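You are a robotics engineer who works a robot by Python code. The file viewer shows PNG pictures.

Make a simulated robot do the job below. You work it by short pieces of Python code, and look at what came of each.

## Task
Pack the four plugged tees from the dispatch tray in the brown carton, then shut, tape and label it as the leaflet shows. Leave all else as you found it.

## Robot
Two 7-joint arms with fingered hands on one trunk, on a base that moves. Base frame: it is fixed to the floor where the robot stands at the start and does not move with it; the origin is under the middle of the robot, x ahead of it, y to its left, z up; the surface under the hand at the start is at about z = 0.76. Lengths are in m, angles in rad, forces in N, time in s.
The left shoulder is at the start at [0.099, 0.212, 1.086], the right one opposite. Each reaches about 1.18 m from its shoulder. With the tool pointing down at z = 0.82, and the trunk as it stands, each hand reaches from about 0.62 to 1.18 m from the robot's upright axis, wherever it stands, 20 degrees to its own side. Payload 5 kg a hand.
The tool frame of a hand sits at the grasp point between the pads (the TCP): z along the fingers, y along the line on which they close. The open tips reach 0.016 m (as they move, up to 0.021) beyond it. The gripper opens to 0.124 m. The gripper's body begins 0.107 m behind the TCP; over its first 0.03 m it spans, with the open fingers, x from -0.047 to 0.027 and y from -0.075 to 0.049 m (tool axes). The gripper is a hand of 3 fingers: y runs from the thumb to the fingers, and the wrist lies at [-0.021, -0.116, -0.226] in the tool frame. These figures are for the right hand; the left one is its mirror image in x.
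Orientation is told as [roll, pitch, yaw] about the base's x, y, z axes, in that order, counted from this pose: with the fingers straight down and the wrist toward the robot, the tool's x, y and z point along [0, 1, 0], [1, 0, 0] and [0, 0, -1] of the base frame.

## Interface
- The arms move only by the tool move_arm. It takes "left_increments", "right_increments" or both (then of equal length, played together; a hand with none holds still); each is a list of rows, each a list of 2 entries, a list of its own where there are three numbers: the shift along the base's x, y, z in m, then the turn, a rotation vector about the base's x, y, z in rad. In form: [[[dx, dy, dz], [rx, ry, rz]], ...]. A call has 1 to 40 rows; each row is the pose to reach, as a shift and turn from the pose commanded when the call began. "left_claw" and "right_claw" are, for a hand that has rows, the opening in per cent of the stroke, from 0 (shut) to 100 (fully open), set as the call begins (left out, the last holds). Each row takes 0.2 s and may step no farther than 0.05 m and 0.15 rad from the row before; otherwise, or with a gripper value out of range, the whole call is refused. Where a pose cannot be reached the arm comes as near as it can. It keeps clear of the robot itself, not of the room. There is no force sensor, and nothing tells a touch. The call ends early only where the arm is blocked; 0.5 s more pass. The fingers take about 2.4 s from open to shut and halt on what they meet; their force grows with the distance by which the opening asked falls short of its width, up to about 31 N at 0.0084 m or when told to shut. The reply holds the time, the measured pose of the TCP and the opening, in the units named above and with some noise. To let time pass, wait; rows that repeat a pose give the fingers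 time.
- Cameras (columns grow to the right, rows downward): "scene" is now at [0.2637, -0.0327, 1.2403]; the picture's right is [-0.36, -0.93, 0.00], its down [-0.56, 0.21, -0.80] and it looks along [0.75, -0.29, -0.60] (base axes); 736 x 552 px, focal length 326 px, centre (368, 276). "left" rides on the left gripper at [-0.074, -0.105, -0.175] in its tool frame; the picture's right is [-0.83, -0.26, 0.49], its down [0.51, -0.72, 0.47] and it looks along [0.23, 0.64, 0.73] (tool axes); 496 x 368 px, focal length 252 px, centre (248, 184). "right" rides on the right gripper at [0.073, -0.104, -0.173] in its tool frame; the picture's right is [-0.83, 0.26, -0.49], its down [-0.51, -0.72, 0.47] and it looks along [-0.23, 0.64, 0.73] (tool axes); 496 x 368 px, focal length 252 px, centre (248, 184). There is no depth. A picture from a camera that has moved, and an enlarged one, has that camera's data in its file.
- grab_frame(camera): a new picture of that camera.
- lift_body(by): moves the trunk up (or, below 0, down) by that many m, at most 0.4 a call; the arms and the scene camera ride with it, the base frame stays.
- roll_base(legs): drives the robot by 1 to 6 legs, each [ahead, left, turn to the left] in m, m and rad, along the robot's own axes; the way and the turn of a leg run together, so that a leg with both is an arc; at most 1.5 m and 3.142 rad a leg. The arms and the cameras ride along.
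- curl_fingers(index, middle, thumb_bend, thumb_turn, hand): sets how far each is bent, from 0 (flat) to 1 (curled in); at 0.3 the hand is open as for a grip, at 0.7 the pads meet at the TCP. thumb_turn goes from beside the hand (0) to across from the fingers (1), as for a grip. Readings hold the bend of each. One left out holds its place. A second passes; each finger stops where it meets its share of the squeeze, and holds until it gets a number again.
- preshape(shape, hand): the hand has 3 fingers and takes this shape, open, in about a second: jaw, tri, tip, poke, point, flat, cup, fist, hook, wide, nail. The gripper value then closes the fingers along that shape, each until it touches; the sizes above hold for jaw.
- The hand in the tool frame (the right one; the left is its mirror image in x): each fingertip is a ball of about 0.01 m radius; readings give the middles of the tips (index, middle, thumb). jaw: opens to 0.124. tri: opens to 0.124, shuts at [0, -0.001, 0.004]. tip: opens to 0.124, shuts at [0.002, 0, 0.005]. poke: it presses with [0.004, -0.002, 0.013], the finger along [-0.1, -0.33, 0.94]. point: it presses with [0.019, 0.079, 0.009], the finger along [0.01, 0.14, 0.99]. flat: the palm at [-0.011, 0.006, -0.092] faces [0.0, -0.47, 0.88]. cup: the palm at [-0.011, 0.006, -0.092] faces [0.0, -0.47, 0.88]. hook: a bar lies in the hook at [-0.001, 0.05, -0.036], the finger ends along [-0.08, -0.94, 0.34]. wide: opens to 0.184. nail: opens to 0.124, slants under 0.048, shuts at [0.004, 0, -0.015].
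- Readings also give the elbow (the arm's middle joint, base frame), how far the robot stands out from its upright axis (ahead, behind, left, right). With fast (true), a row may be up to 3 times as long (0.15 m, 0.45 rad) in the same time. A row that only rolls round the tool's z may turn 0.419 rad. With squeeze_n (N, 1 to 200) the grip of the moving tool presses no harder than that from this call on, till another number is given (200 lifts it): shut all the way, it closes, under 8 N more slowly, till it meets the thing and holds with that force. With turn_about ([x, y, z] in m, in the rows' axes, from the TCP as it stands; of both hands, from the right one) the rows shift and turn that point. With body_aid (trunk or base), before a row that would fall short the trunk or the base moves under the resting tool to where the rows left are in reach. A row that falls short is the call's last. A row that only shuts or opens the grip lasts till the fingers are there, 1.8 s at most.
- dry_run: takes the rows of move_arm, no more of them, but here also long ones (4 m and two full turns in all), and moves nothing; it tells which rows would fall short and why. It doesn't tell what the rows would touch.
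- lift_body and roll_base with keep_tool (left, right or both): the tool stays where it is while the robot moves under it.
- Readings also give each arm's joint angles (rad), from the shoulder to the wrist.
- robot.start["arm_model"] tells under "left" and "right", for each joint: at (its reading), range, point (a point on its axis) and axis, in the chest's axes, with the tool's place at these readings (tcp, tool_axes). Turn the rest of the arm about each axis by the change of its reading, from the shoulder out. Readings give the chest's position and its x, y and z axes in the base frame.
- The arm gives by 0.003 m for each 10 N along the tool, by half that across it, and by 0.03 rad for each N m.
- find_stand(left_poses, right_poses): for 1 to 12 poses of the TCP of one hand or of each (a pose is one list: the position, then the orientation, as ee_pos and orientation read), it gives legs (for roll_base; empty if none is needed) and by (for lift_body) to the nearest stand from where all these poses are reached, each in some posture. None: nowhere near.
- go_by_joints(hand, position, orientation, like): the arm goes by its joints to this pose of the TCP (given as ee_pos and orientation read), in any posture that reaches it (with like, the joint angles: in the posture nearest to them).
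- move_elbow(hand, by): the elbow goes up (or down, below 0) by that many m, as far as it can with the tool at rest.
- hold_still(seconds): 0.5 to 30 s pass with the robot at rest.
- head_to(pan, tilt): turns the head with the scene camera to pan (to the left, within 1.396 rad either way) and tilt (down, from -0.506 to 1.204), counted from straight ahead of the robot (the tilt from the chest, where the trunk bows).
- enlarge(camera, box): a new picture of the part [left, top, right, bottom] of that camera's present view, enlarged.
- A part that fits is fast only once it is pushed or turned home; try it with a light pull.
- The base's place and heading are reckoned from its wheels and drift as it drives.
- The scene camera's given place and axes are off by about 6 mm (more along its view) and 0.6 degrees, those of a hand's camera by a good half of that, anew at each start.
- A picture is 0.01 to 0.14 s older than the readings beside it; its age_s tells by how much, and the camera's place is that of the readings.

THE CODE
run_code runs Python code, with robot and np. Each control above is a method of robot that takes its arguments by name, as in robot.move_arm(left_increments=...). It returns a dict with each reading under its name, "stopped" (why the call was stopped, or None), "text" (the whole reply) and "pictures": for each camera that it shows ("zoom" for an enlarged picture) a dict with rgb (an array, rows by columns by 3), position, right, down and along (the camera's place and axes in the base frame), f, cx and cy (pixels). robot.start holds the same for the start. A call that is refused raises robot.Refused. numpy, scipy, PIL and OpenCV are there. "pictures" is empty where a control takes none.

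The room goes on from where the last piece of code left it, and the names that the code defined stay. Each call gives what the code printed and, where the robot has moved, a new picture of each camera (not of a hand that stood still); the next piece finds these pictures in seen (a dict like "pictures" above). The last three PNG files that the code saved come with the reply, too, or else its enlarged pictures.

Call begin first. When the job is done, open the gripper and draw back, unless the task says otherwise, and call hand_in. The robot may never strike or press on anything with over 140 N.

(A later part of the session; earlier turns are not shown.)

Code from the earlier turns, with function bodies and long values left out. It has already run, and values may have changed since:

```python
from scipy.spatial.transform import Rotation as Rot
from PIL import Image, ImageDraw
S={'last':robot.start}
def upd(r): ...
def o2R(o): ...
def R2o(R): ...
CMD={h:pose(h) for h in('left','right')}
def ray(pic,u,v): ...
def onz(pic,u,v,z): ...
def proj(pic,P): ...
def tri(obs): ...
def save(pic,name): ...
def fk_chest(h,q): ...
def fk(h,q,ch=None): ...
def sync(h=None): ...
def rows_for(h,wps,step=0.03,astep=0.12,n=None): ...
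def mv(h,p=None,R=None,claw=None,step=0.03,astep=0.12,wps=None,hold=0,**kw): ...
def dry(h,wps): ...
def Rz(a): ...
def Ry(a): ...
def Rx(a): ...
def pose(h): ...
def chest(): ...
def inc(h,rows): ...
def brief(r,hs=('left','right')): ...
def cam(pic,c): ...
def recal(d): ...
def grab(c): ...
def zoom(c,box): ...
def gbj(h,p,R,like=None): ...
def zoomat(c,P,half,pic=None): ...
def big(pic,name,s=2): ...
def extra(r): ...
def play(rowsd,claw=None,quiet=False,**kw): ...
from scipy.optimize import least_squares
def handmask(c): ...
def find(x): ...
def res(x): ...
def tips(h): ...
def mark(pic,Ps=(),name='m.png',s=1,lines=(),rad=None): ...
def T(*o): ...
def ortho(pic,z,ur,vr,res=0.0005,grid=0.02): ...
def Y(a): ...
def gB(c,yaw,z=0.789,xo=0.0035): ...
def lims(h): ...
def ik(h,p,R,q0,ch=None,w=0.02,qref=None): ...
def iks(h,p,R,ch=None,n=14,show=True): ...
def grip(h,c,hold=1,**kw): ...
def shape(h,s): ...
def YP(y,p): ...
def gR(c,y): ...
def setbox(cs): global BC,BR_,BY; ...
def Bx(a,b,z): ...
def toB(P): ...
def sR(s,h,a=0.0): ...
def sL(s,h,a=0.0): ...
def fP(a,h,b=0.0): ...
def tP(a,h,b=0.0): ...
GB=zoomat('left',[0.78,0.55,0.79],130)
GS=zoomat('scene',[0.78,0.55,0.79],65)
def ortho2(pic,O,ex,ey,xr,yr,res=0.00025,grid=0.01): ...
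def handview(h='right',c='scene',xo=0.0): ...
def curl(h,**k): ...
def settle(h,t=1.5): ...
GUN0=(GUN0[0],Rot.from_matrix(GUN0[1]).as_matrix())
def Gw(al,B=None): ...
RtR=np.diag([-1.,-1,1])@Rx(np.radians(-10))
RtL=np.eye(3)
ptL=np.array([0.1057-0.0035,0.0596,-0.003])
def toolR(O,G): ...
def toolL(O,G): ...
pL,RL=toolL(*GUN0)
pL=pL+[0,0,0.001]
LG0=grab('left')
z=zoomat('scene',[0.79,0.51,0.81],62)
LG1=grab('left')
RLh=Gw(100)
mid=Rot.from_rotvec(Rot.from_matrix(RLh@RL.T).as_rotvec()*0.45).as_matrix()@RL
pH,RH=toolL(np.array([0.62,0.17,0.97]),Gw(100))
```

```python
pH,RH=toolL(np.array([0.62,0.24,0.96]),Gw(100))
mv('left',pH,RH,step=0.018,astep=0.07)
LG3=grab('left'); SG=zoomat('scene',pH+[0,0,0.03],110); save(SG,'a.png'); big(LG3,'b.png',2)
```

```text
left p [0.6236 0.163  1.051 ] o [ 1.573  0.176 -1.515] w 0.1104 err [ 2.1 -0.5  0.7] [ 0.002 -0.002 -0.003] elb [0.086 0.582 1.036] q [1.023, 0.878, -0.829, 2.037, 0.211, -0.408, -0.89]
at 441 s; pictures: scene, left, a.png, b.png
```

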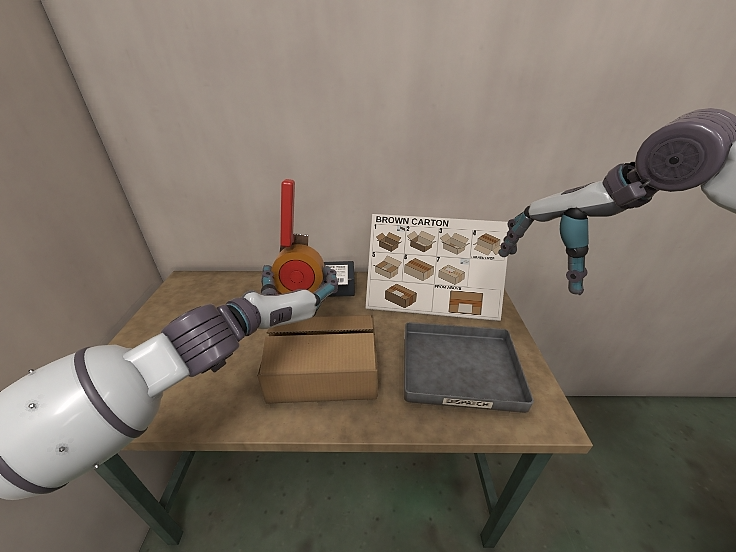

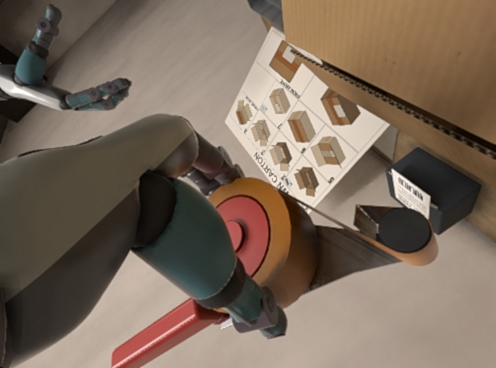

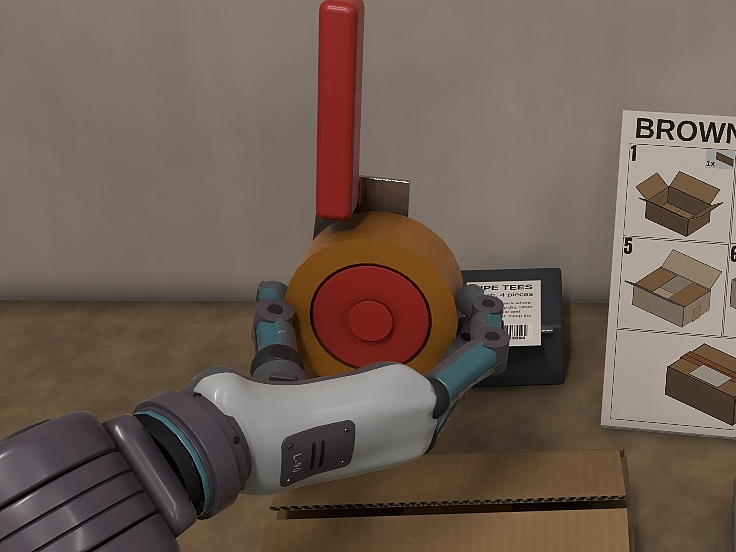

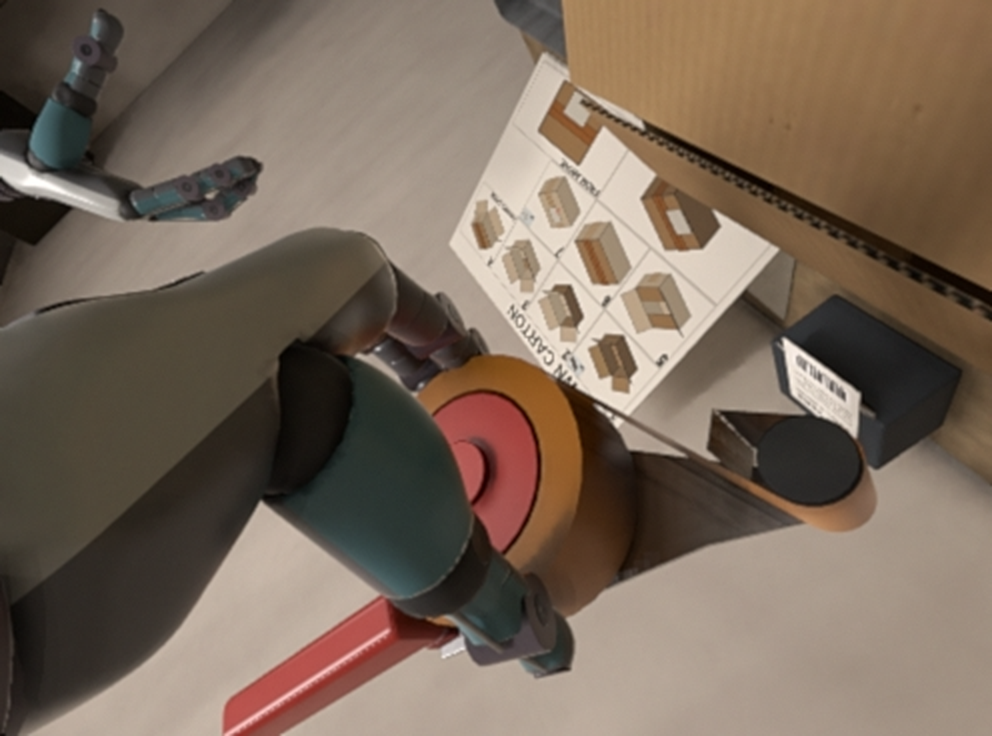

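```python
def g0(P): return GUN0[1].T@(np.array(P)-GUN0[0])
GM=dict(roller=np.array([0,0,-0.026]),hub=g0([0.8039,0.5035,0.8173]),blade=g0([0.7824,0.406,0.8143]),pl1=g0([0.7528,0.5717,0.7638]),pl2=g0(onz(GB,229,182,0.7638)),
        hnear=np.array([0.293,0.031,-0.016]),hstart=np.array([0.1644,0.031,-0.016]),butt=np.array([0.293,0.031,0.0]))
print(GM)
def circ(c,r,n=28): return [np.array(c)+r*np.array([np.cos(t),np.sin(t),0]) for t in np.linspace(0,2*np.pi,n)]
def gunlines(O,G):
    L=[circ([0,0,-0.026],0.012),circ([0,0,0.026],0.012),circ([0.1057,0.0596,-0.0245],0.054),circ([0.1057,0.0596,-0.0245],0.0375),circ([0.1057,0.0596,-0.0283],0.014),[GM['blade'],GM['blade']*[1,1,-1]],[GM['pl1'],GM['pl2']]]
    for e3 in(-0.016,0.016): L.append([[0.1644,0.0215,e3],[0.293,0.0215,e3],[0.293,0.0405,e3],[0.1644,0.0405,e3],[0.1644,0.0215,e3]])
    return [[O+G@np.array(p) for p in l] for l in L]
def fitgun(obs,O,G,wp=0.0,wr=0.0):
    def f(x):
        Q=Rot.from_rotvec(x[3:]).as_matrix()@G; return np.r_[np.concatenate([(proj(pic,O+x[:3]+Q@(GM[k] if isinstance(k,str) else np.array(k)))-np.array([u,v])/s)*((O-pic['position'])@pic['along'])/pic['f']*1000 for pic,s,k,u,v in obs]),wp*x[:3]*1000,wr*x[3:]*100]
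    so=least_squares(f,np.zeros(6)); print('res mm',np.round(so.fun[:-6],1),'shift',so.x[:3],'rot deg',np.degrees(so.x[3:]))
    return O+so.x[:3],Rot.from_rotvec(so.x[3:]).as_matrix()@G
pl,Rl=pose('left'); Gn=Rl@RtL.T; On=pl-Gn@ptL
O1,G1_=fitgun([(SG,1,'hub',369,322),(SG,1,'pl2',409,182),(SG,1,'hstart',335,219),(LG3,2,'roller',809,460),(LG3,2,'blade',713,410),(LG3,2,'pl1',443,652)],On,Gn)
a=mark(SG,[],None,1,gunlines(O1,G1_)); b=mark(LG3,[],None,1.5,gunlines(O1,G1_)); Image.fromarray(np.hstack([np.array(a),np.array(b)])).save('a.png')
mark(GS,[],'b.png',1.5,gunlines(*GUN0))
```

```text
{'roller': array([ 0.   ,  0.   , -0.026]), 'hub': array([ 0.1056,  0.0596, -0.0283]), 'blade': array([ 0.0117,  0.0258, -0.0253]), 'pl1': array([0.1798, 0.0177, 0.0252]), 'pl2': array([0.1807, 0.073 , 0.0252]), 'hnear': array([ 0.293,  0.031, -0.016]), 'hstart': array([ 0.1644,  0.031 , -0.016 ]), 'butt': array([0.293, 0.031, 0.   ])}
res mm [ 1.5 -0.6  1.3  0.8 -1.5  0.7 -0.2  0.6 -0.1 -0.2  0.3  1.4] shift [-0.0145 -0.0009  0.001 ] rot deg [-0.9553 10.3348  1.6692]
at 441 s; pictures: a.png, b.png
```

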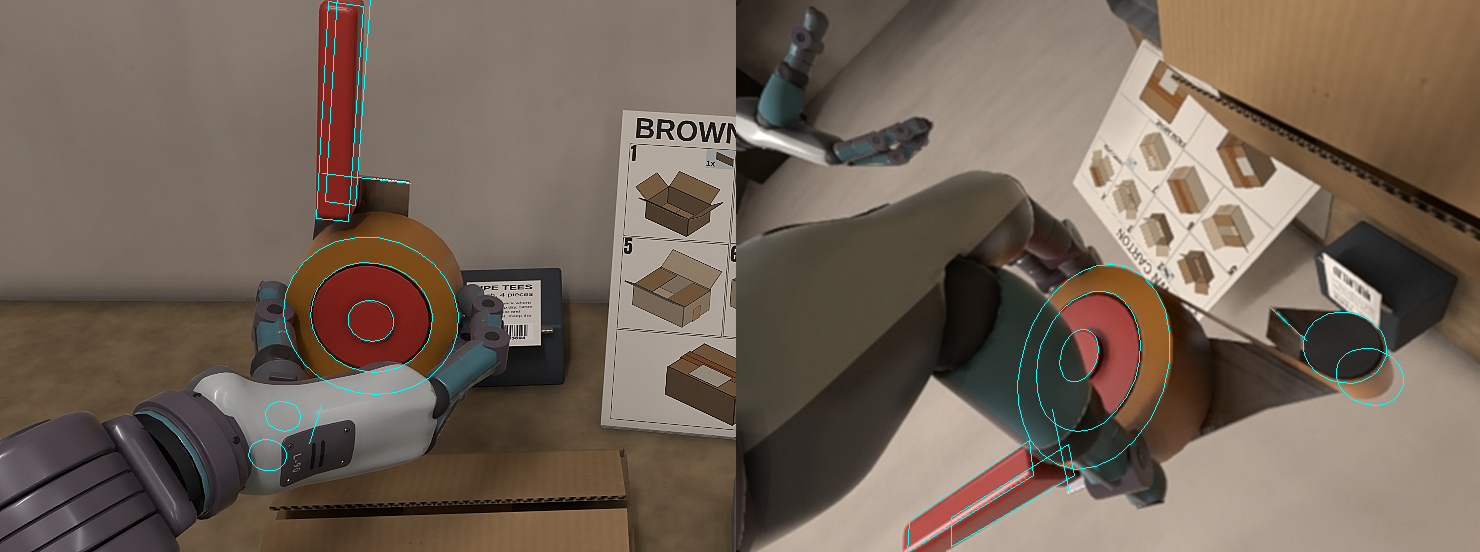

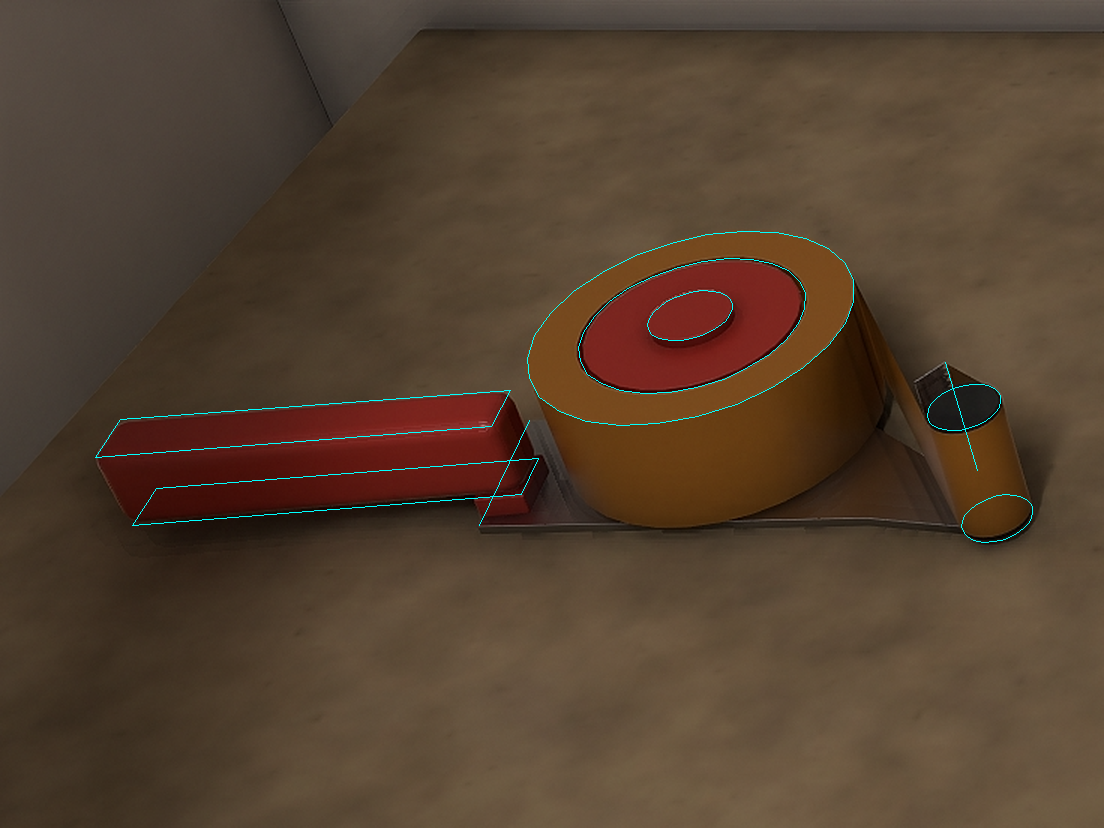

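```python
O1,G1_=fitgun([(SG,1,'hub',369,322),(SG,1,'pl2',409,182),(SG,1,'hstart',335,219),(SG,1,'hnear',338,9),(LG3,2,'roller',809,460),(LG3,2,'blade',713,410),(LG3,2,'pl1',443,652)],On,Gn)
pR,RR=toolR(O1,G1_); pre=pR-0.11*RR[:,2]
print(pR,pre,R2o(RR))
w=[([0.55,-0.15,1.2],Rot.from_rotvec(Rot.from_matrix(RR@CMD['right'][1].T).as_rotvec()*0.7).as_matrix()@CMD['right'][1]),(pre+[0,-0.06,0.01],RR),(pre,RR)]
print(dry('right',w+[(pR,RR)]))
mv('right',wps=w,step=0.025,astep=0.09)
SG2=zoomat('scene',pH+[0,-0.03,0.08],130); save(SG2,'a.png')
```

```text
res mm [ 1.4 -0.4  1.6  0.1 -2.5  1.3  0.8 -2.2  0.9 -0.5  0.9 -0.6 -0.6  1.3] shift [-0.0091 -0.0032 -0.0006] rot deg [-2.0454  8.7449 -0.5033]
[0.7201 0.1766 1.177 ] [0.6135 0.153  1.1906] [-1.4448 -0.1706  1.7677]
every row is in reach
right fingertips at the last pose, as now bent (base frame): [[0.749, 0.057, 1.181], [0.753, 0.054, 1.204], [0.739, -0.085, 1.165]]
right p [0.6132 0.1521 1.1914] o [-1.442 -0.17   1.762] w 0.1165 err [-0.3 -0.9  0.8] [-0.001  0.003 -0.005] elb [ 0.282 -0.419  1.132] q [1.578, 0.562, -1.236, 1.972, 0.14, -0.532, -0.253]
at 450 s; pictures: scene, right, a.png
```

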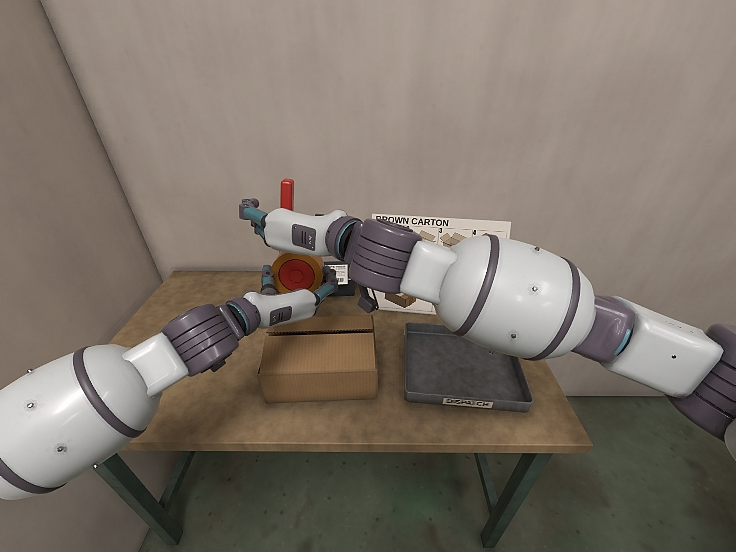

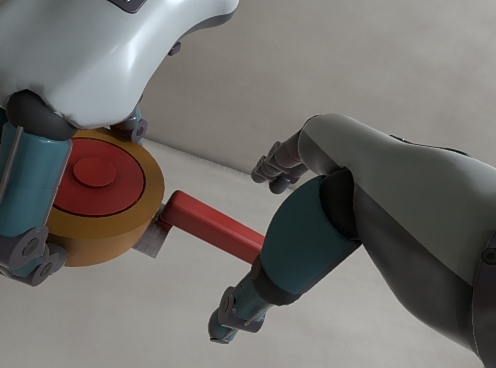

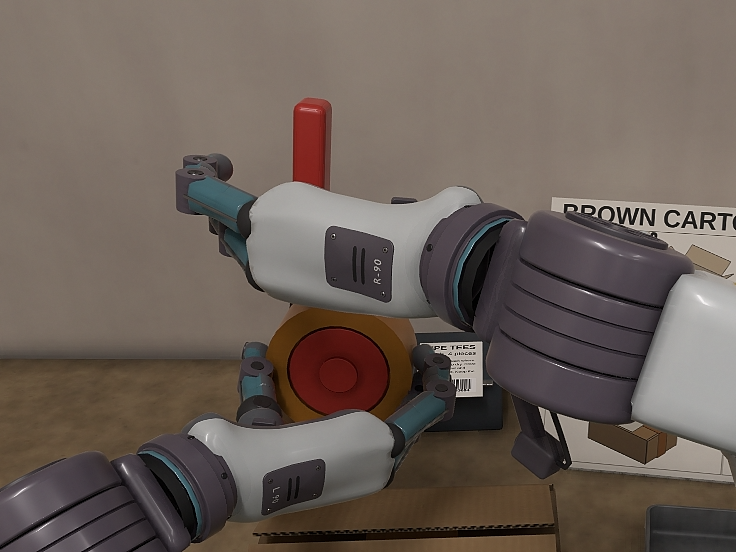

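```python
RG=zoom('right',[40,110,280,288]); mark(RG,[],'a.png',2,gunlines(O1,G1_)); LG4=grab('left'); mark(SG2,[],'b.png',1.5,gunlines(O1,G1_))
```

```text
at 452 s; pictures: a.png, b.png
```

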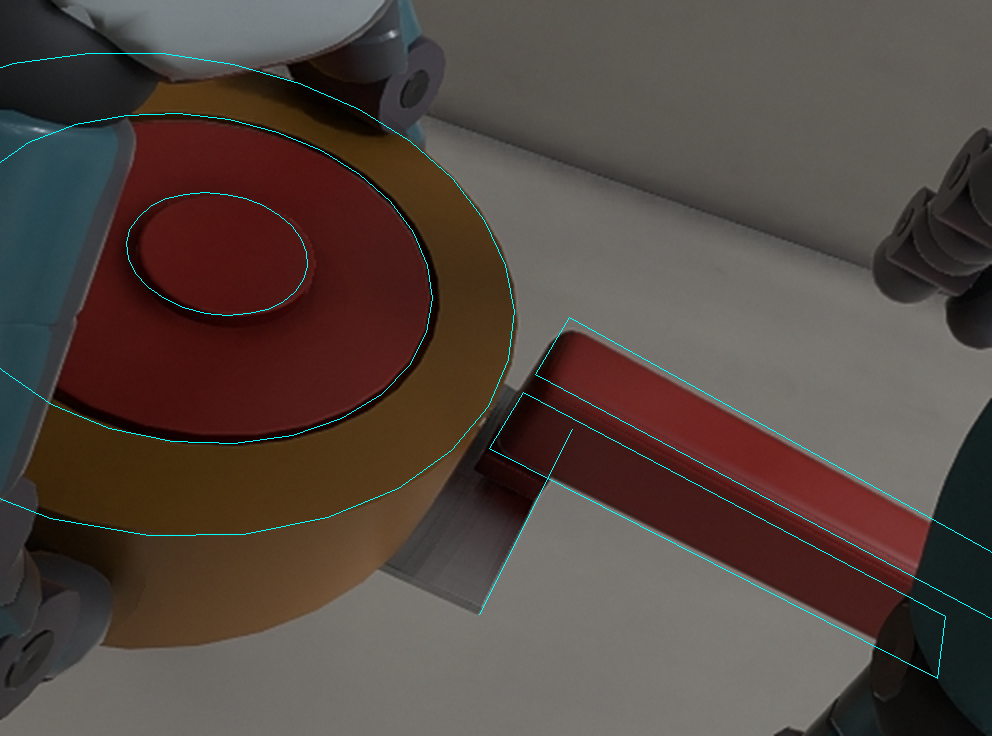

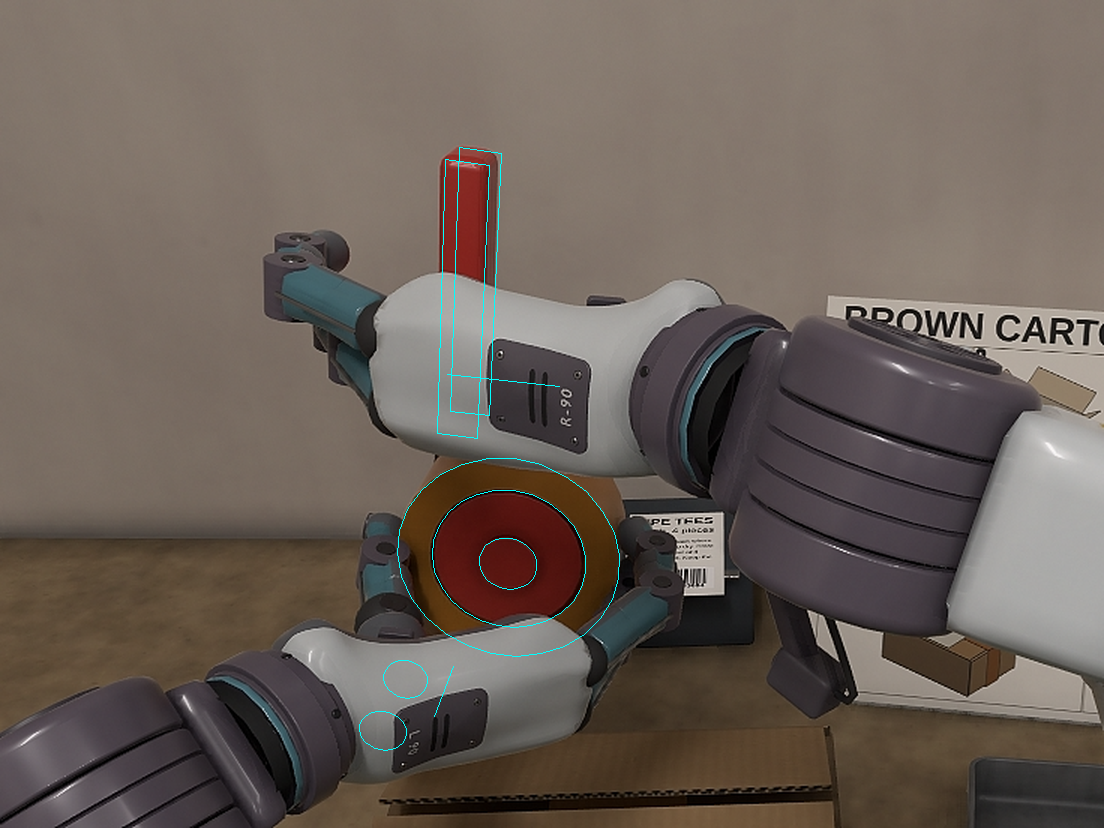

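```python
ptR=np.array([0.245,0.031,0])-RtR@np.array([0,0.010,-0.068])
pR,RR=toolR(O1,G1_)
mv('right',wps=[(pR-0.08*RR[:,2],RR),(pR-0.01*RR[:,2],RR),(pR,RR)],step=0.01,hold=1)
curl('right',index=0.7,middle=0.7); settle('right',1.0)
def views(name='a.png',c=None,half=80,wire=None):
    p=pose('right')[0] if c is None else c
    zs=zoomat('scene',p,half); r=grab('right'); l=grab('left'); S['zs'],S['r'],S['l']=zs,r,l
    L=gunlines(*wire) if wire else []
    a=np.array(mark(zs,[],None,1,L)); b=np.array(mark(r,[],None,1.5,L)); c=np.array(mark(l,[],None,1.5,L))
    top=np.hstack([a,np.zeros((552,752,3),np.uint8)]); top[:,744:]=b
    Image.fromarray(top).save(name)
views(wire=(O1,G1_))
```

```text
right p [0.72   0.1773 1.1856] o [-1.442 -0.17   1.762] w 0.1165 err [-0.1  1.   0.5] [-0.001  0.003 -0.005] elb [ 0.315 -0.371  1.158] q [1.658, 0.449, -1.29, 1.648, 0.195, -0.335, -0.279]
{'index': 0.7, 'middle': 0.7} -> [0.61, 0.57, 0.33, 0.97] [[0.0087, 0.0201, 0.0068], [-0.0158, 0.0279, 0.0088], [0.0003, -0.0733, 0.0023]] []
     settled [0.62, 0.7, 0.34, 0.97] [[0.0073, 0.0195, 0.0071], [-0.0156, 0.0088, 0.0045], [0.0003, -0.0733, 0.0023]]
at 460 s; pictures: scene, right, a.png
```

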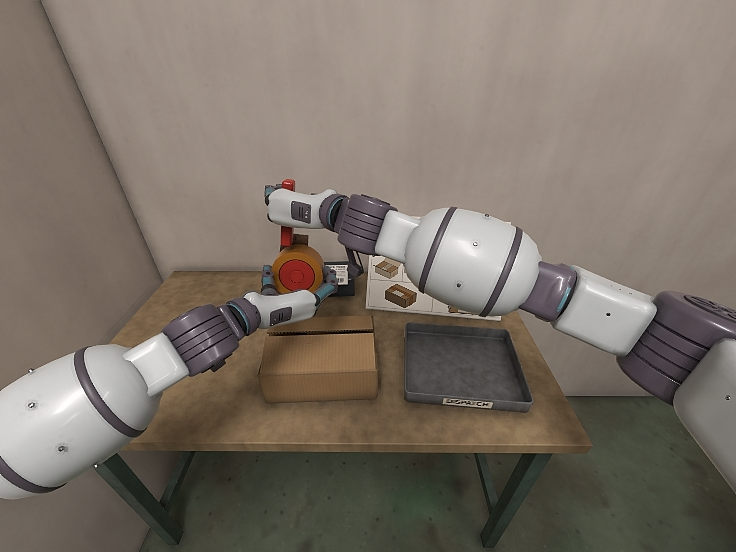

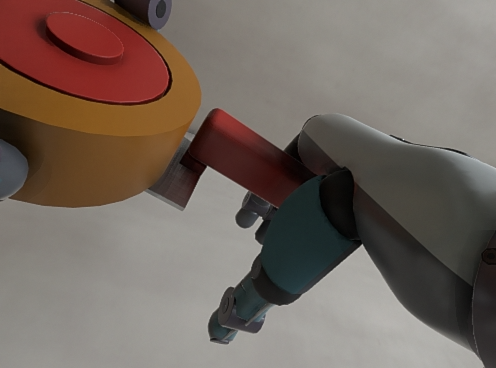

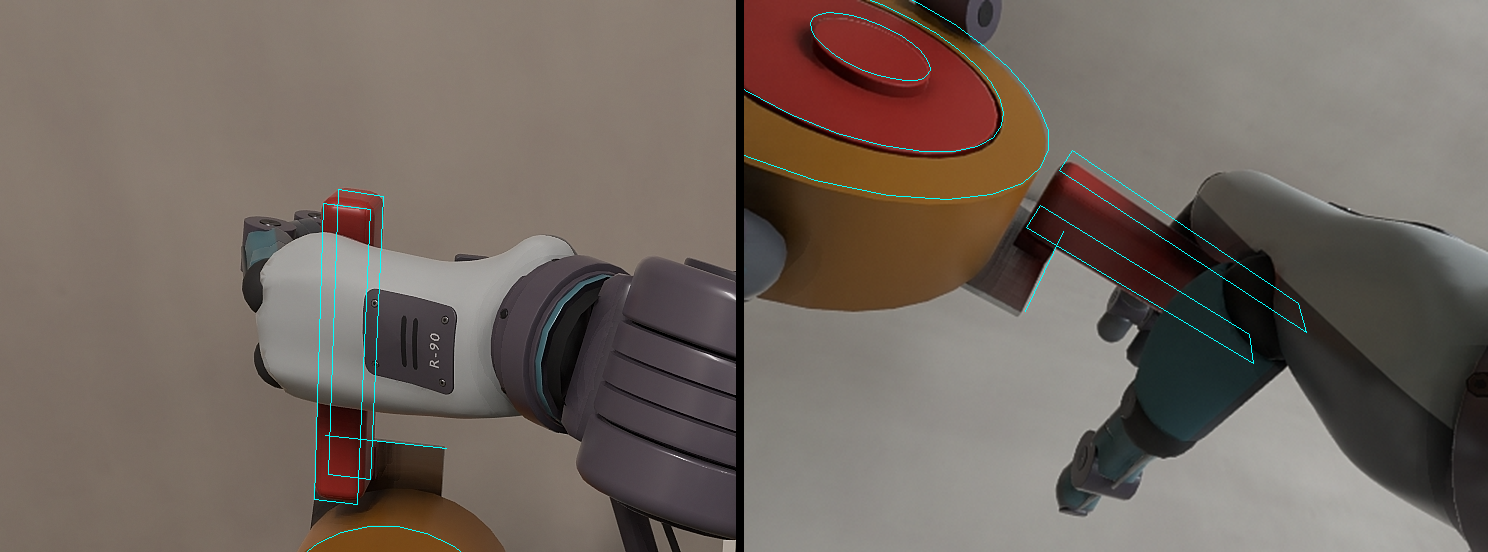

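```python
mv('right',pR+0.002*RR[:,1]+0.001*RR[:,2],RR,step=0.01)
curl('right',index=1,middle=1); settle('right',1.5); settle('right',1.5); brief({})
views(wire=(O1,G1_))
```

```text
right p [0.7223 0.1791 1.1855] o [-1.442 -0.17   1.76 ] w 0.0595 err [1.6 0.7 0.2] [-0.001  0.003 -0.007] elb [ 0.316 -0.365  1.156] q [1.66, 0.442, -1.29, 1.641, 0.194, -0.339, -0.279]
{'index': 1, 'middle': 1} -> [0.79, 0.85, 0.34, 0.98] [[0.0057, -0.0177, -0.0113], [-0.0142, -0.0259, -0.0313], [0.0003, -0.0733, 0.0023]] []
     settled [0.79, 0.94, 0.34, 0.98] [[0.0061, -0.0173, -0.011], [-0.0145, -0.0187, -0.0564], [0.0003, -0.0733, 0.0023]]
     settled [0.78, 0.98, 0.34, 0.98] [[0.0073, -0.0135, -0.0093], [-0.0134, -0.0121, -0.0665], [0.0003, -0.0733, 0.0023]]
left p [0.6225 0.1616 1.0525] o [ 1.574  0.173 -1.518] w 0.1108 err [ 1.  -2.   2.2] [-0.001 -0.003 -0.006] elb [0.087 0.58  1.035] q [1.023, 0.878, -0.827, 2.037, 0.211, -0.403, -0.888]
right p [0.7223 0.1805 1.186 ] o [-1.435 -0.182  1.758] w 0.045 err [1.6 2.  0.7] [ 0.009  0.012 -0.008] elb [ 0.316 -0.367  1.156] q [1.655, 0.44, -1.285, 1.641, 0.197, -0.339, -0.272]
at 465 s; pictures: scene, right, a.png
```

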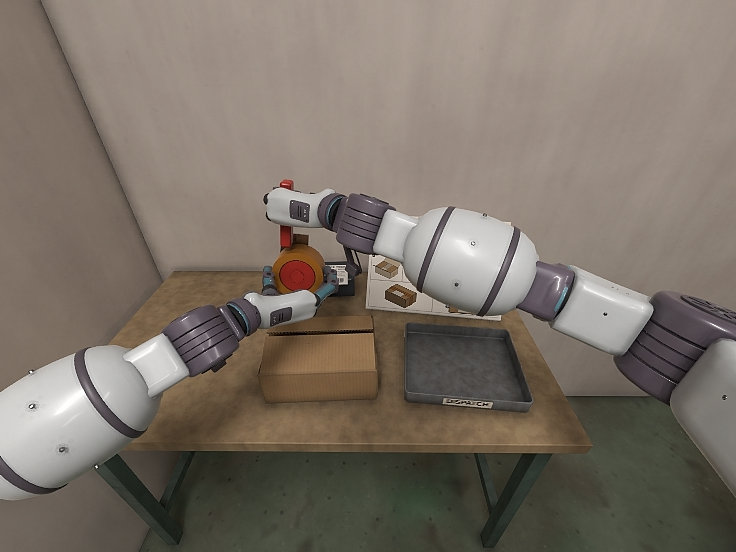

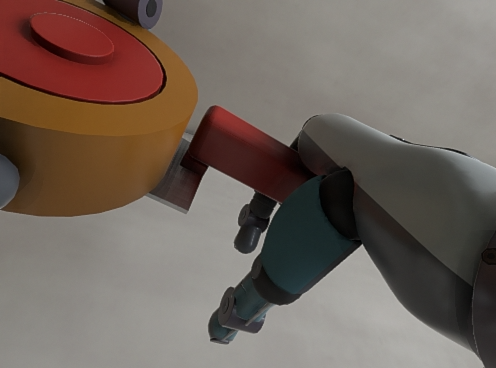

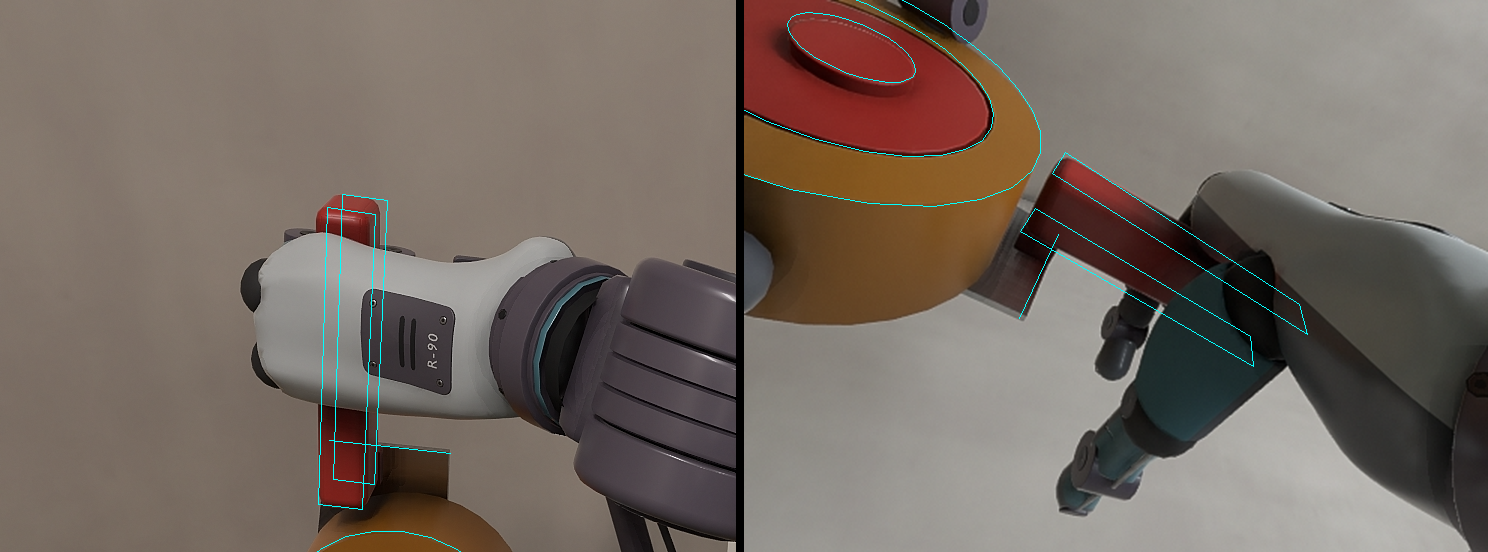

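```python
curl('right',index=1); settle('right',1.5); brief({})
if S['last']['right_bend'][0]<0.9:
    mv('right',pR+0.006*RR[:,1]+0.001*RR[:,2],RR,step=0.01)
    curl('right',index=1); settle('right',1.5); settle('right',1.5); brief({})
views(wire=(O1,G1_))
```

```text
{'index': 1} -> [0.79, 1.0, 0.33, 0.99] [[0.0072, -0.0121, -0.0129], [-0.0162, -0.0081, -0.0703], [0.0003, -0.0733, 0.0023]] []
     settled [0.79, 1.0, 0.33, 0.99] [[0.0072, -0.0121, -0.0129], [-0.0162, -0.0081, -0.0703], [0.0003, -0.0733, 0.0023]]
left p [0.623  0.1632 1.0518] o [ 1.577  0.166 -1.505] w 0.1113 err [ 1.5 -0.3  1.5] [-0.008 -0.007  0.006] elb [0.087 0.575 1.032] q [1.005, 0.869, -0.81, 2.039, 0.192, -0.41, -0.88]
right p [0.7214 0.1792 1.1852] o [-1.432 -0.183  1.754] w 0.0479 err [ 0.6  0.8 -0.1] [ 0.01   0.015 -0.012] elb [ 0.311 -0.365  1.153] q [1.655, 0.44, -1.283, 1.642, 0.195, -0.344, -0.272]
right p [0.7214 0.1829 1.1863] o [-1.436 -0.178  1.758] w 0.0481 err [1.5 0.6 0.3] [ 0.006  0.01  -0.008] elb [ 0.317 -0.366  1.155] q [1.655, 0.436, -1.283, 1.641, 0.194, -0.344, -0.276]
{'index': 1} -> [0.82, 1.0, 0.33, 0.99] [[0.008, -0.0174, -0.0218], [-0.0149, -0.0085, -0.0698], [0.0003, -0.0733, 0.0023]] []
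     settled [0.82, 1.0, 0.33, 0.99] [[0.008, -0.0174, -0.0218], [-0.0149, -0.0085, -0.0698], [0.0003, -0.0733, 0.0023]]
     settled [0.82, 1.0, 0.33, 0.99] [[0.008, -0.0174, -0.0218], [-0.0149, -0.0085, -0.0698], [0.0003, -0.0733, 0.0023]]
left p [0.6216 0.1629 1.0513] o [ 1.58   0.153 -1.5  ] w 0.1119 err [ 0.1 -0.6  1. ] [-0.021 -0.01   0.011] elb [0.084 0.573 1.026] q [0.995, 0.864, -0.799, 2.039, 0.185, -0.407, -0.874]
right p [0.7214 0.1828 1.1868] o [-1.437 -0.178  1.76 ] w 0.0454 err [1.5 0.5 0.8] [ 0.006  0.009 -0.006] elb [ 0.316 -0.366  1.156] q [1.658, 0.436, -1.286, 1.641, 0.197, -0.34, -0.276]
at 472 s; pictures: scene, a.png
```

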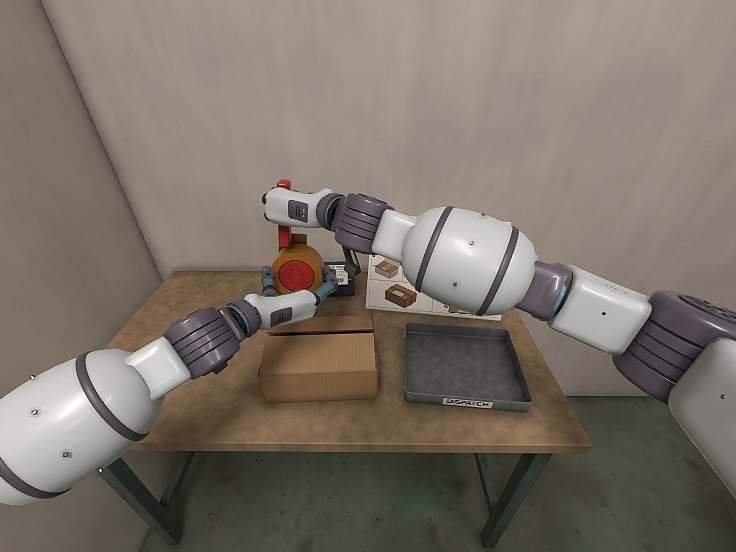

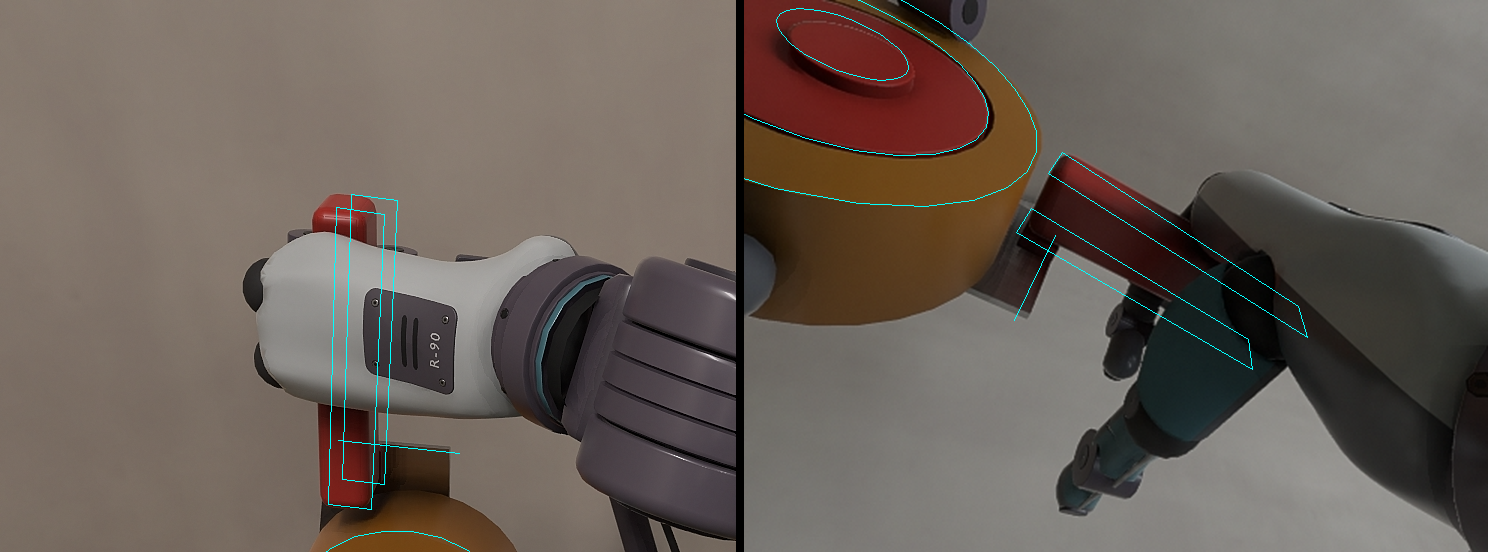

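```python
curl('right',middle=0.93); brief({})
curl('right',index=1); settle('right',1.5); settle('right',1.5); brief({})
views(wire=(O1,G1_))
```

```text
{'middle': 0.93} -> [0.83, 0.94, 0.33, 0.99] [[0.009, -0.0206, -0.025], [-0.0145, -0.0205, -0.0547], [0.0003, -0.0733, 0.0023]] []
left p [0.622  0.1635 1.0531] o [ 1.574  0.169 -1.509] w 0.1126 err [ 0.5 -0.   2.8] [-0.005 -0.003  0.003] elb [0.086 0.577 1.03 ] q [1.012, 0.873, -0.817, 2.039, 0.201, -0.412, -0.883]
right p [0.7208 0.1833 1.1865] o [-1.444 -0.17   1.763] w 0.0452 err [0.8 1.  0.5] [-0.001  0.001 -0.005] elb [ 0.317 -0.363  1.156] q [1.66, 0.436, -1.29, 1.639, 0.195, -0.339, -0.279]
{'index': 1} -> [0.9, 0.95, 0.33, 0.99] [[0.0071, -0.0208, -0.0459], [-0.0137, -0.02, -0.0589], [0.0003, -0.0733, 0.0023]] []
     settled [0.96, 0.93, 0.33, 0.99] [[0.0078, -0.0153, -0.0605], [-0.014, -0.0161, -0.0561], [0.0003, -0.0733, 0.0023]]
     settled [0.96, 0.93, 0.33, 0.99] [[0.0078, -0.0153, -0.0605], [-0.0143, -0.016, -0.0549], [0.0003, -0.0733, 0.0023]]
left p [0.6214 0.1636 1.0523] o [ 1.578  0.165 -1.506] w 0.1096 err [-0.  0.  2.] [-0.009 -0.008  0.005] elb [0.086 0.576 1.028] q [1.005, 0.871, -0.81, 2.039, 0.194, -0.41, -0.88]
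right p [0.7217 0.182  1.1867] o [-1.442 -0.172  1.769] w 0.0711 err [ 1.7 -0.2  0.7] [0.001 0.003 0.002] elb [ 0.318 -0.366  1.158] q [1.662, 0.438, -1.292, 1.639, 0.197, -0.332, -0.279]
at 478 s; pictures: scene, right, a.png
```

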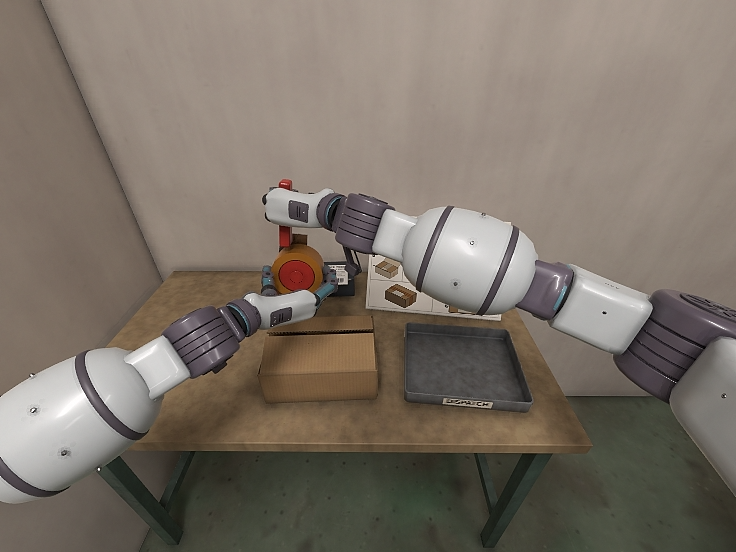

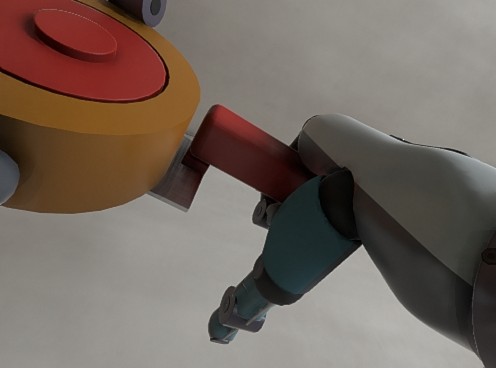

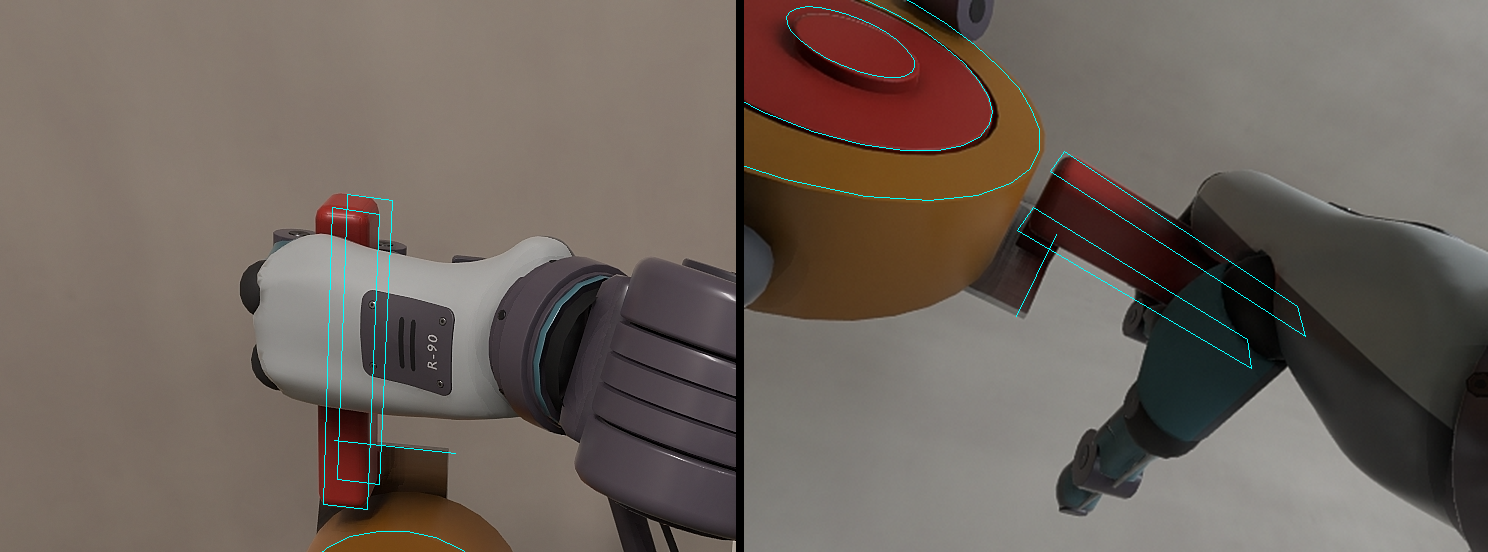

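```python
curl('right',middle=1); settle('right',1.0); brief({})
curl('right',thumb_turn=0.62,thumb_bend=0.5); settle('right',1.0)
curl('right',thumb_bend=1.0); settle('right',1.5); settle('right',1.0); brief({})
views()
```

```text
{'middle': 1} -> [0.96, 1.0, 0.33, 0.99] [[0.0082, -0.0142, -0.0609], [-0.014, -0.0108, -0.0686], [0.0003, -0.0733, 0.0023]] []
     settled [0.96, 1.0, 0.33, 0.99] [[0.0079, -0.013, -0.0613], [-0.0123, -0.0072, -0.0692], [0.0003, -0.0733, 0.0023]]
left p [0.6224 0.1639 1.0519] o [ 1.577  0.163 -1.506] w 0.1097 err [0.9 0.4 1.6] [-0.011 -0.007  0.005] elb [0.085 0.577 1.028] q [1.004, 0.869, -0.806, 2.039, 0.192, -0.408, -0.878]
right p [0.7214 0.1824 1.1864] o [-1.441 -0.179  1.763] w 0.0719 err [1.4 0.1 0.4] [ 0.008  0.005 -0.004] elb [ 0.318 -0.365  1.155] q [1.655, 0.436, -1.283, 1.639, 0.192, -0.337, -0.276]
{'thumb_turn': 0.62, 'thumb_bend': 0.5} -> [0.96, 1.0, 0.35, 0.88] [[0.0079, -0.013, -0.0613], [-0.0123, -0.0072, -0.0692], [0.0327, -0.0578, 0.0016]] []
     settled [0.95, 1.0, 0.34, 0.86] [[0.0079, -0.013, -0.0613], [-0.0123, -0.0072, -0.0692], [0.0328, -0.0579, 0.0019]]
{'thumb_bend': 1.0} -> [0.96, 1.0, 0.92, 0.74] [[0.0086, -0.011, -0.061], [-0.0119, -0.0081, -0.0695], [0.041, 0.022, -0.0188]] []
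     settled [0.96, 0.99, 0.97, 0.72] [[0.0084, -0.0122, -0.0608], [-0.0145, -0.0098, -0.0689], [0.0419, 0.0325, -0.0302]]
     settled [0.95, 1.0, 0.98, 0.67] [[0.0082, -0.0128, -0.0606], [-0.0139, -0.0093, -0.0701], [0.0462, 0.0327, -0.0335]]
left p [0.6212 0.1642 1.0516] o [ 1.574  0.167 -1.502] w 0.1117 err [-0.3  0.7  1.3] [-0.007 -0.004  0.01 ] elb [0.089 0.577 1.029] q [1.002, 0.871, -0.808, 2.044, 0.192, -0.417, -0.878]
right p [0.7234 0.1798 1.1889] o [-1.458 -0.157  1.771] w 0.0508 err [ 3.4 -2.5  2.9] [-0.011 -0.015  0.001] elb [ 0.32  -0.367  1.158] q [1.665, 0.44, -1.295, 1.632, 0.188, -0.325, -0.29]
at 486 s; pictures: scene, right, a.png
```

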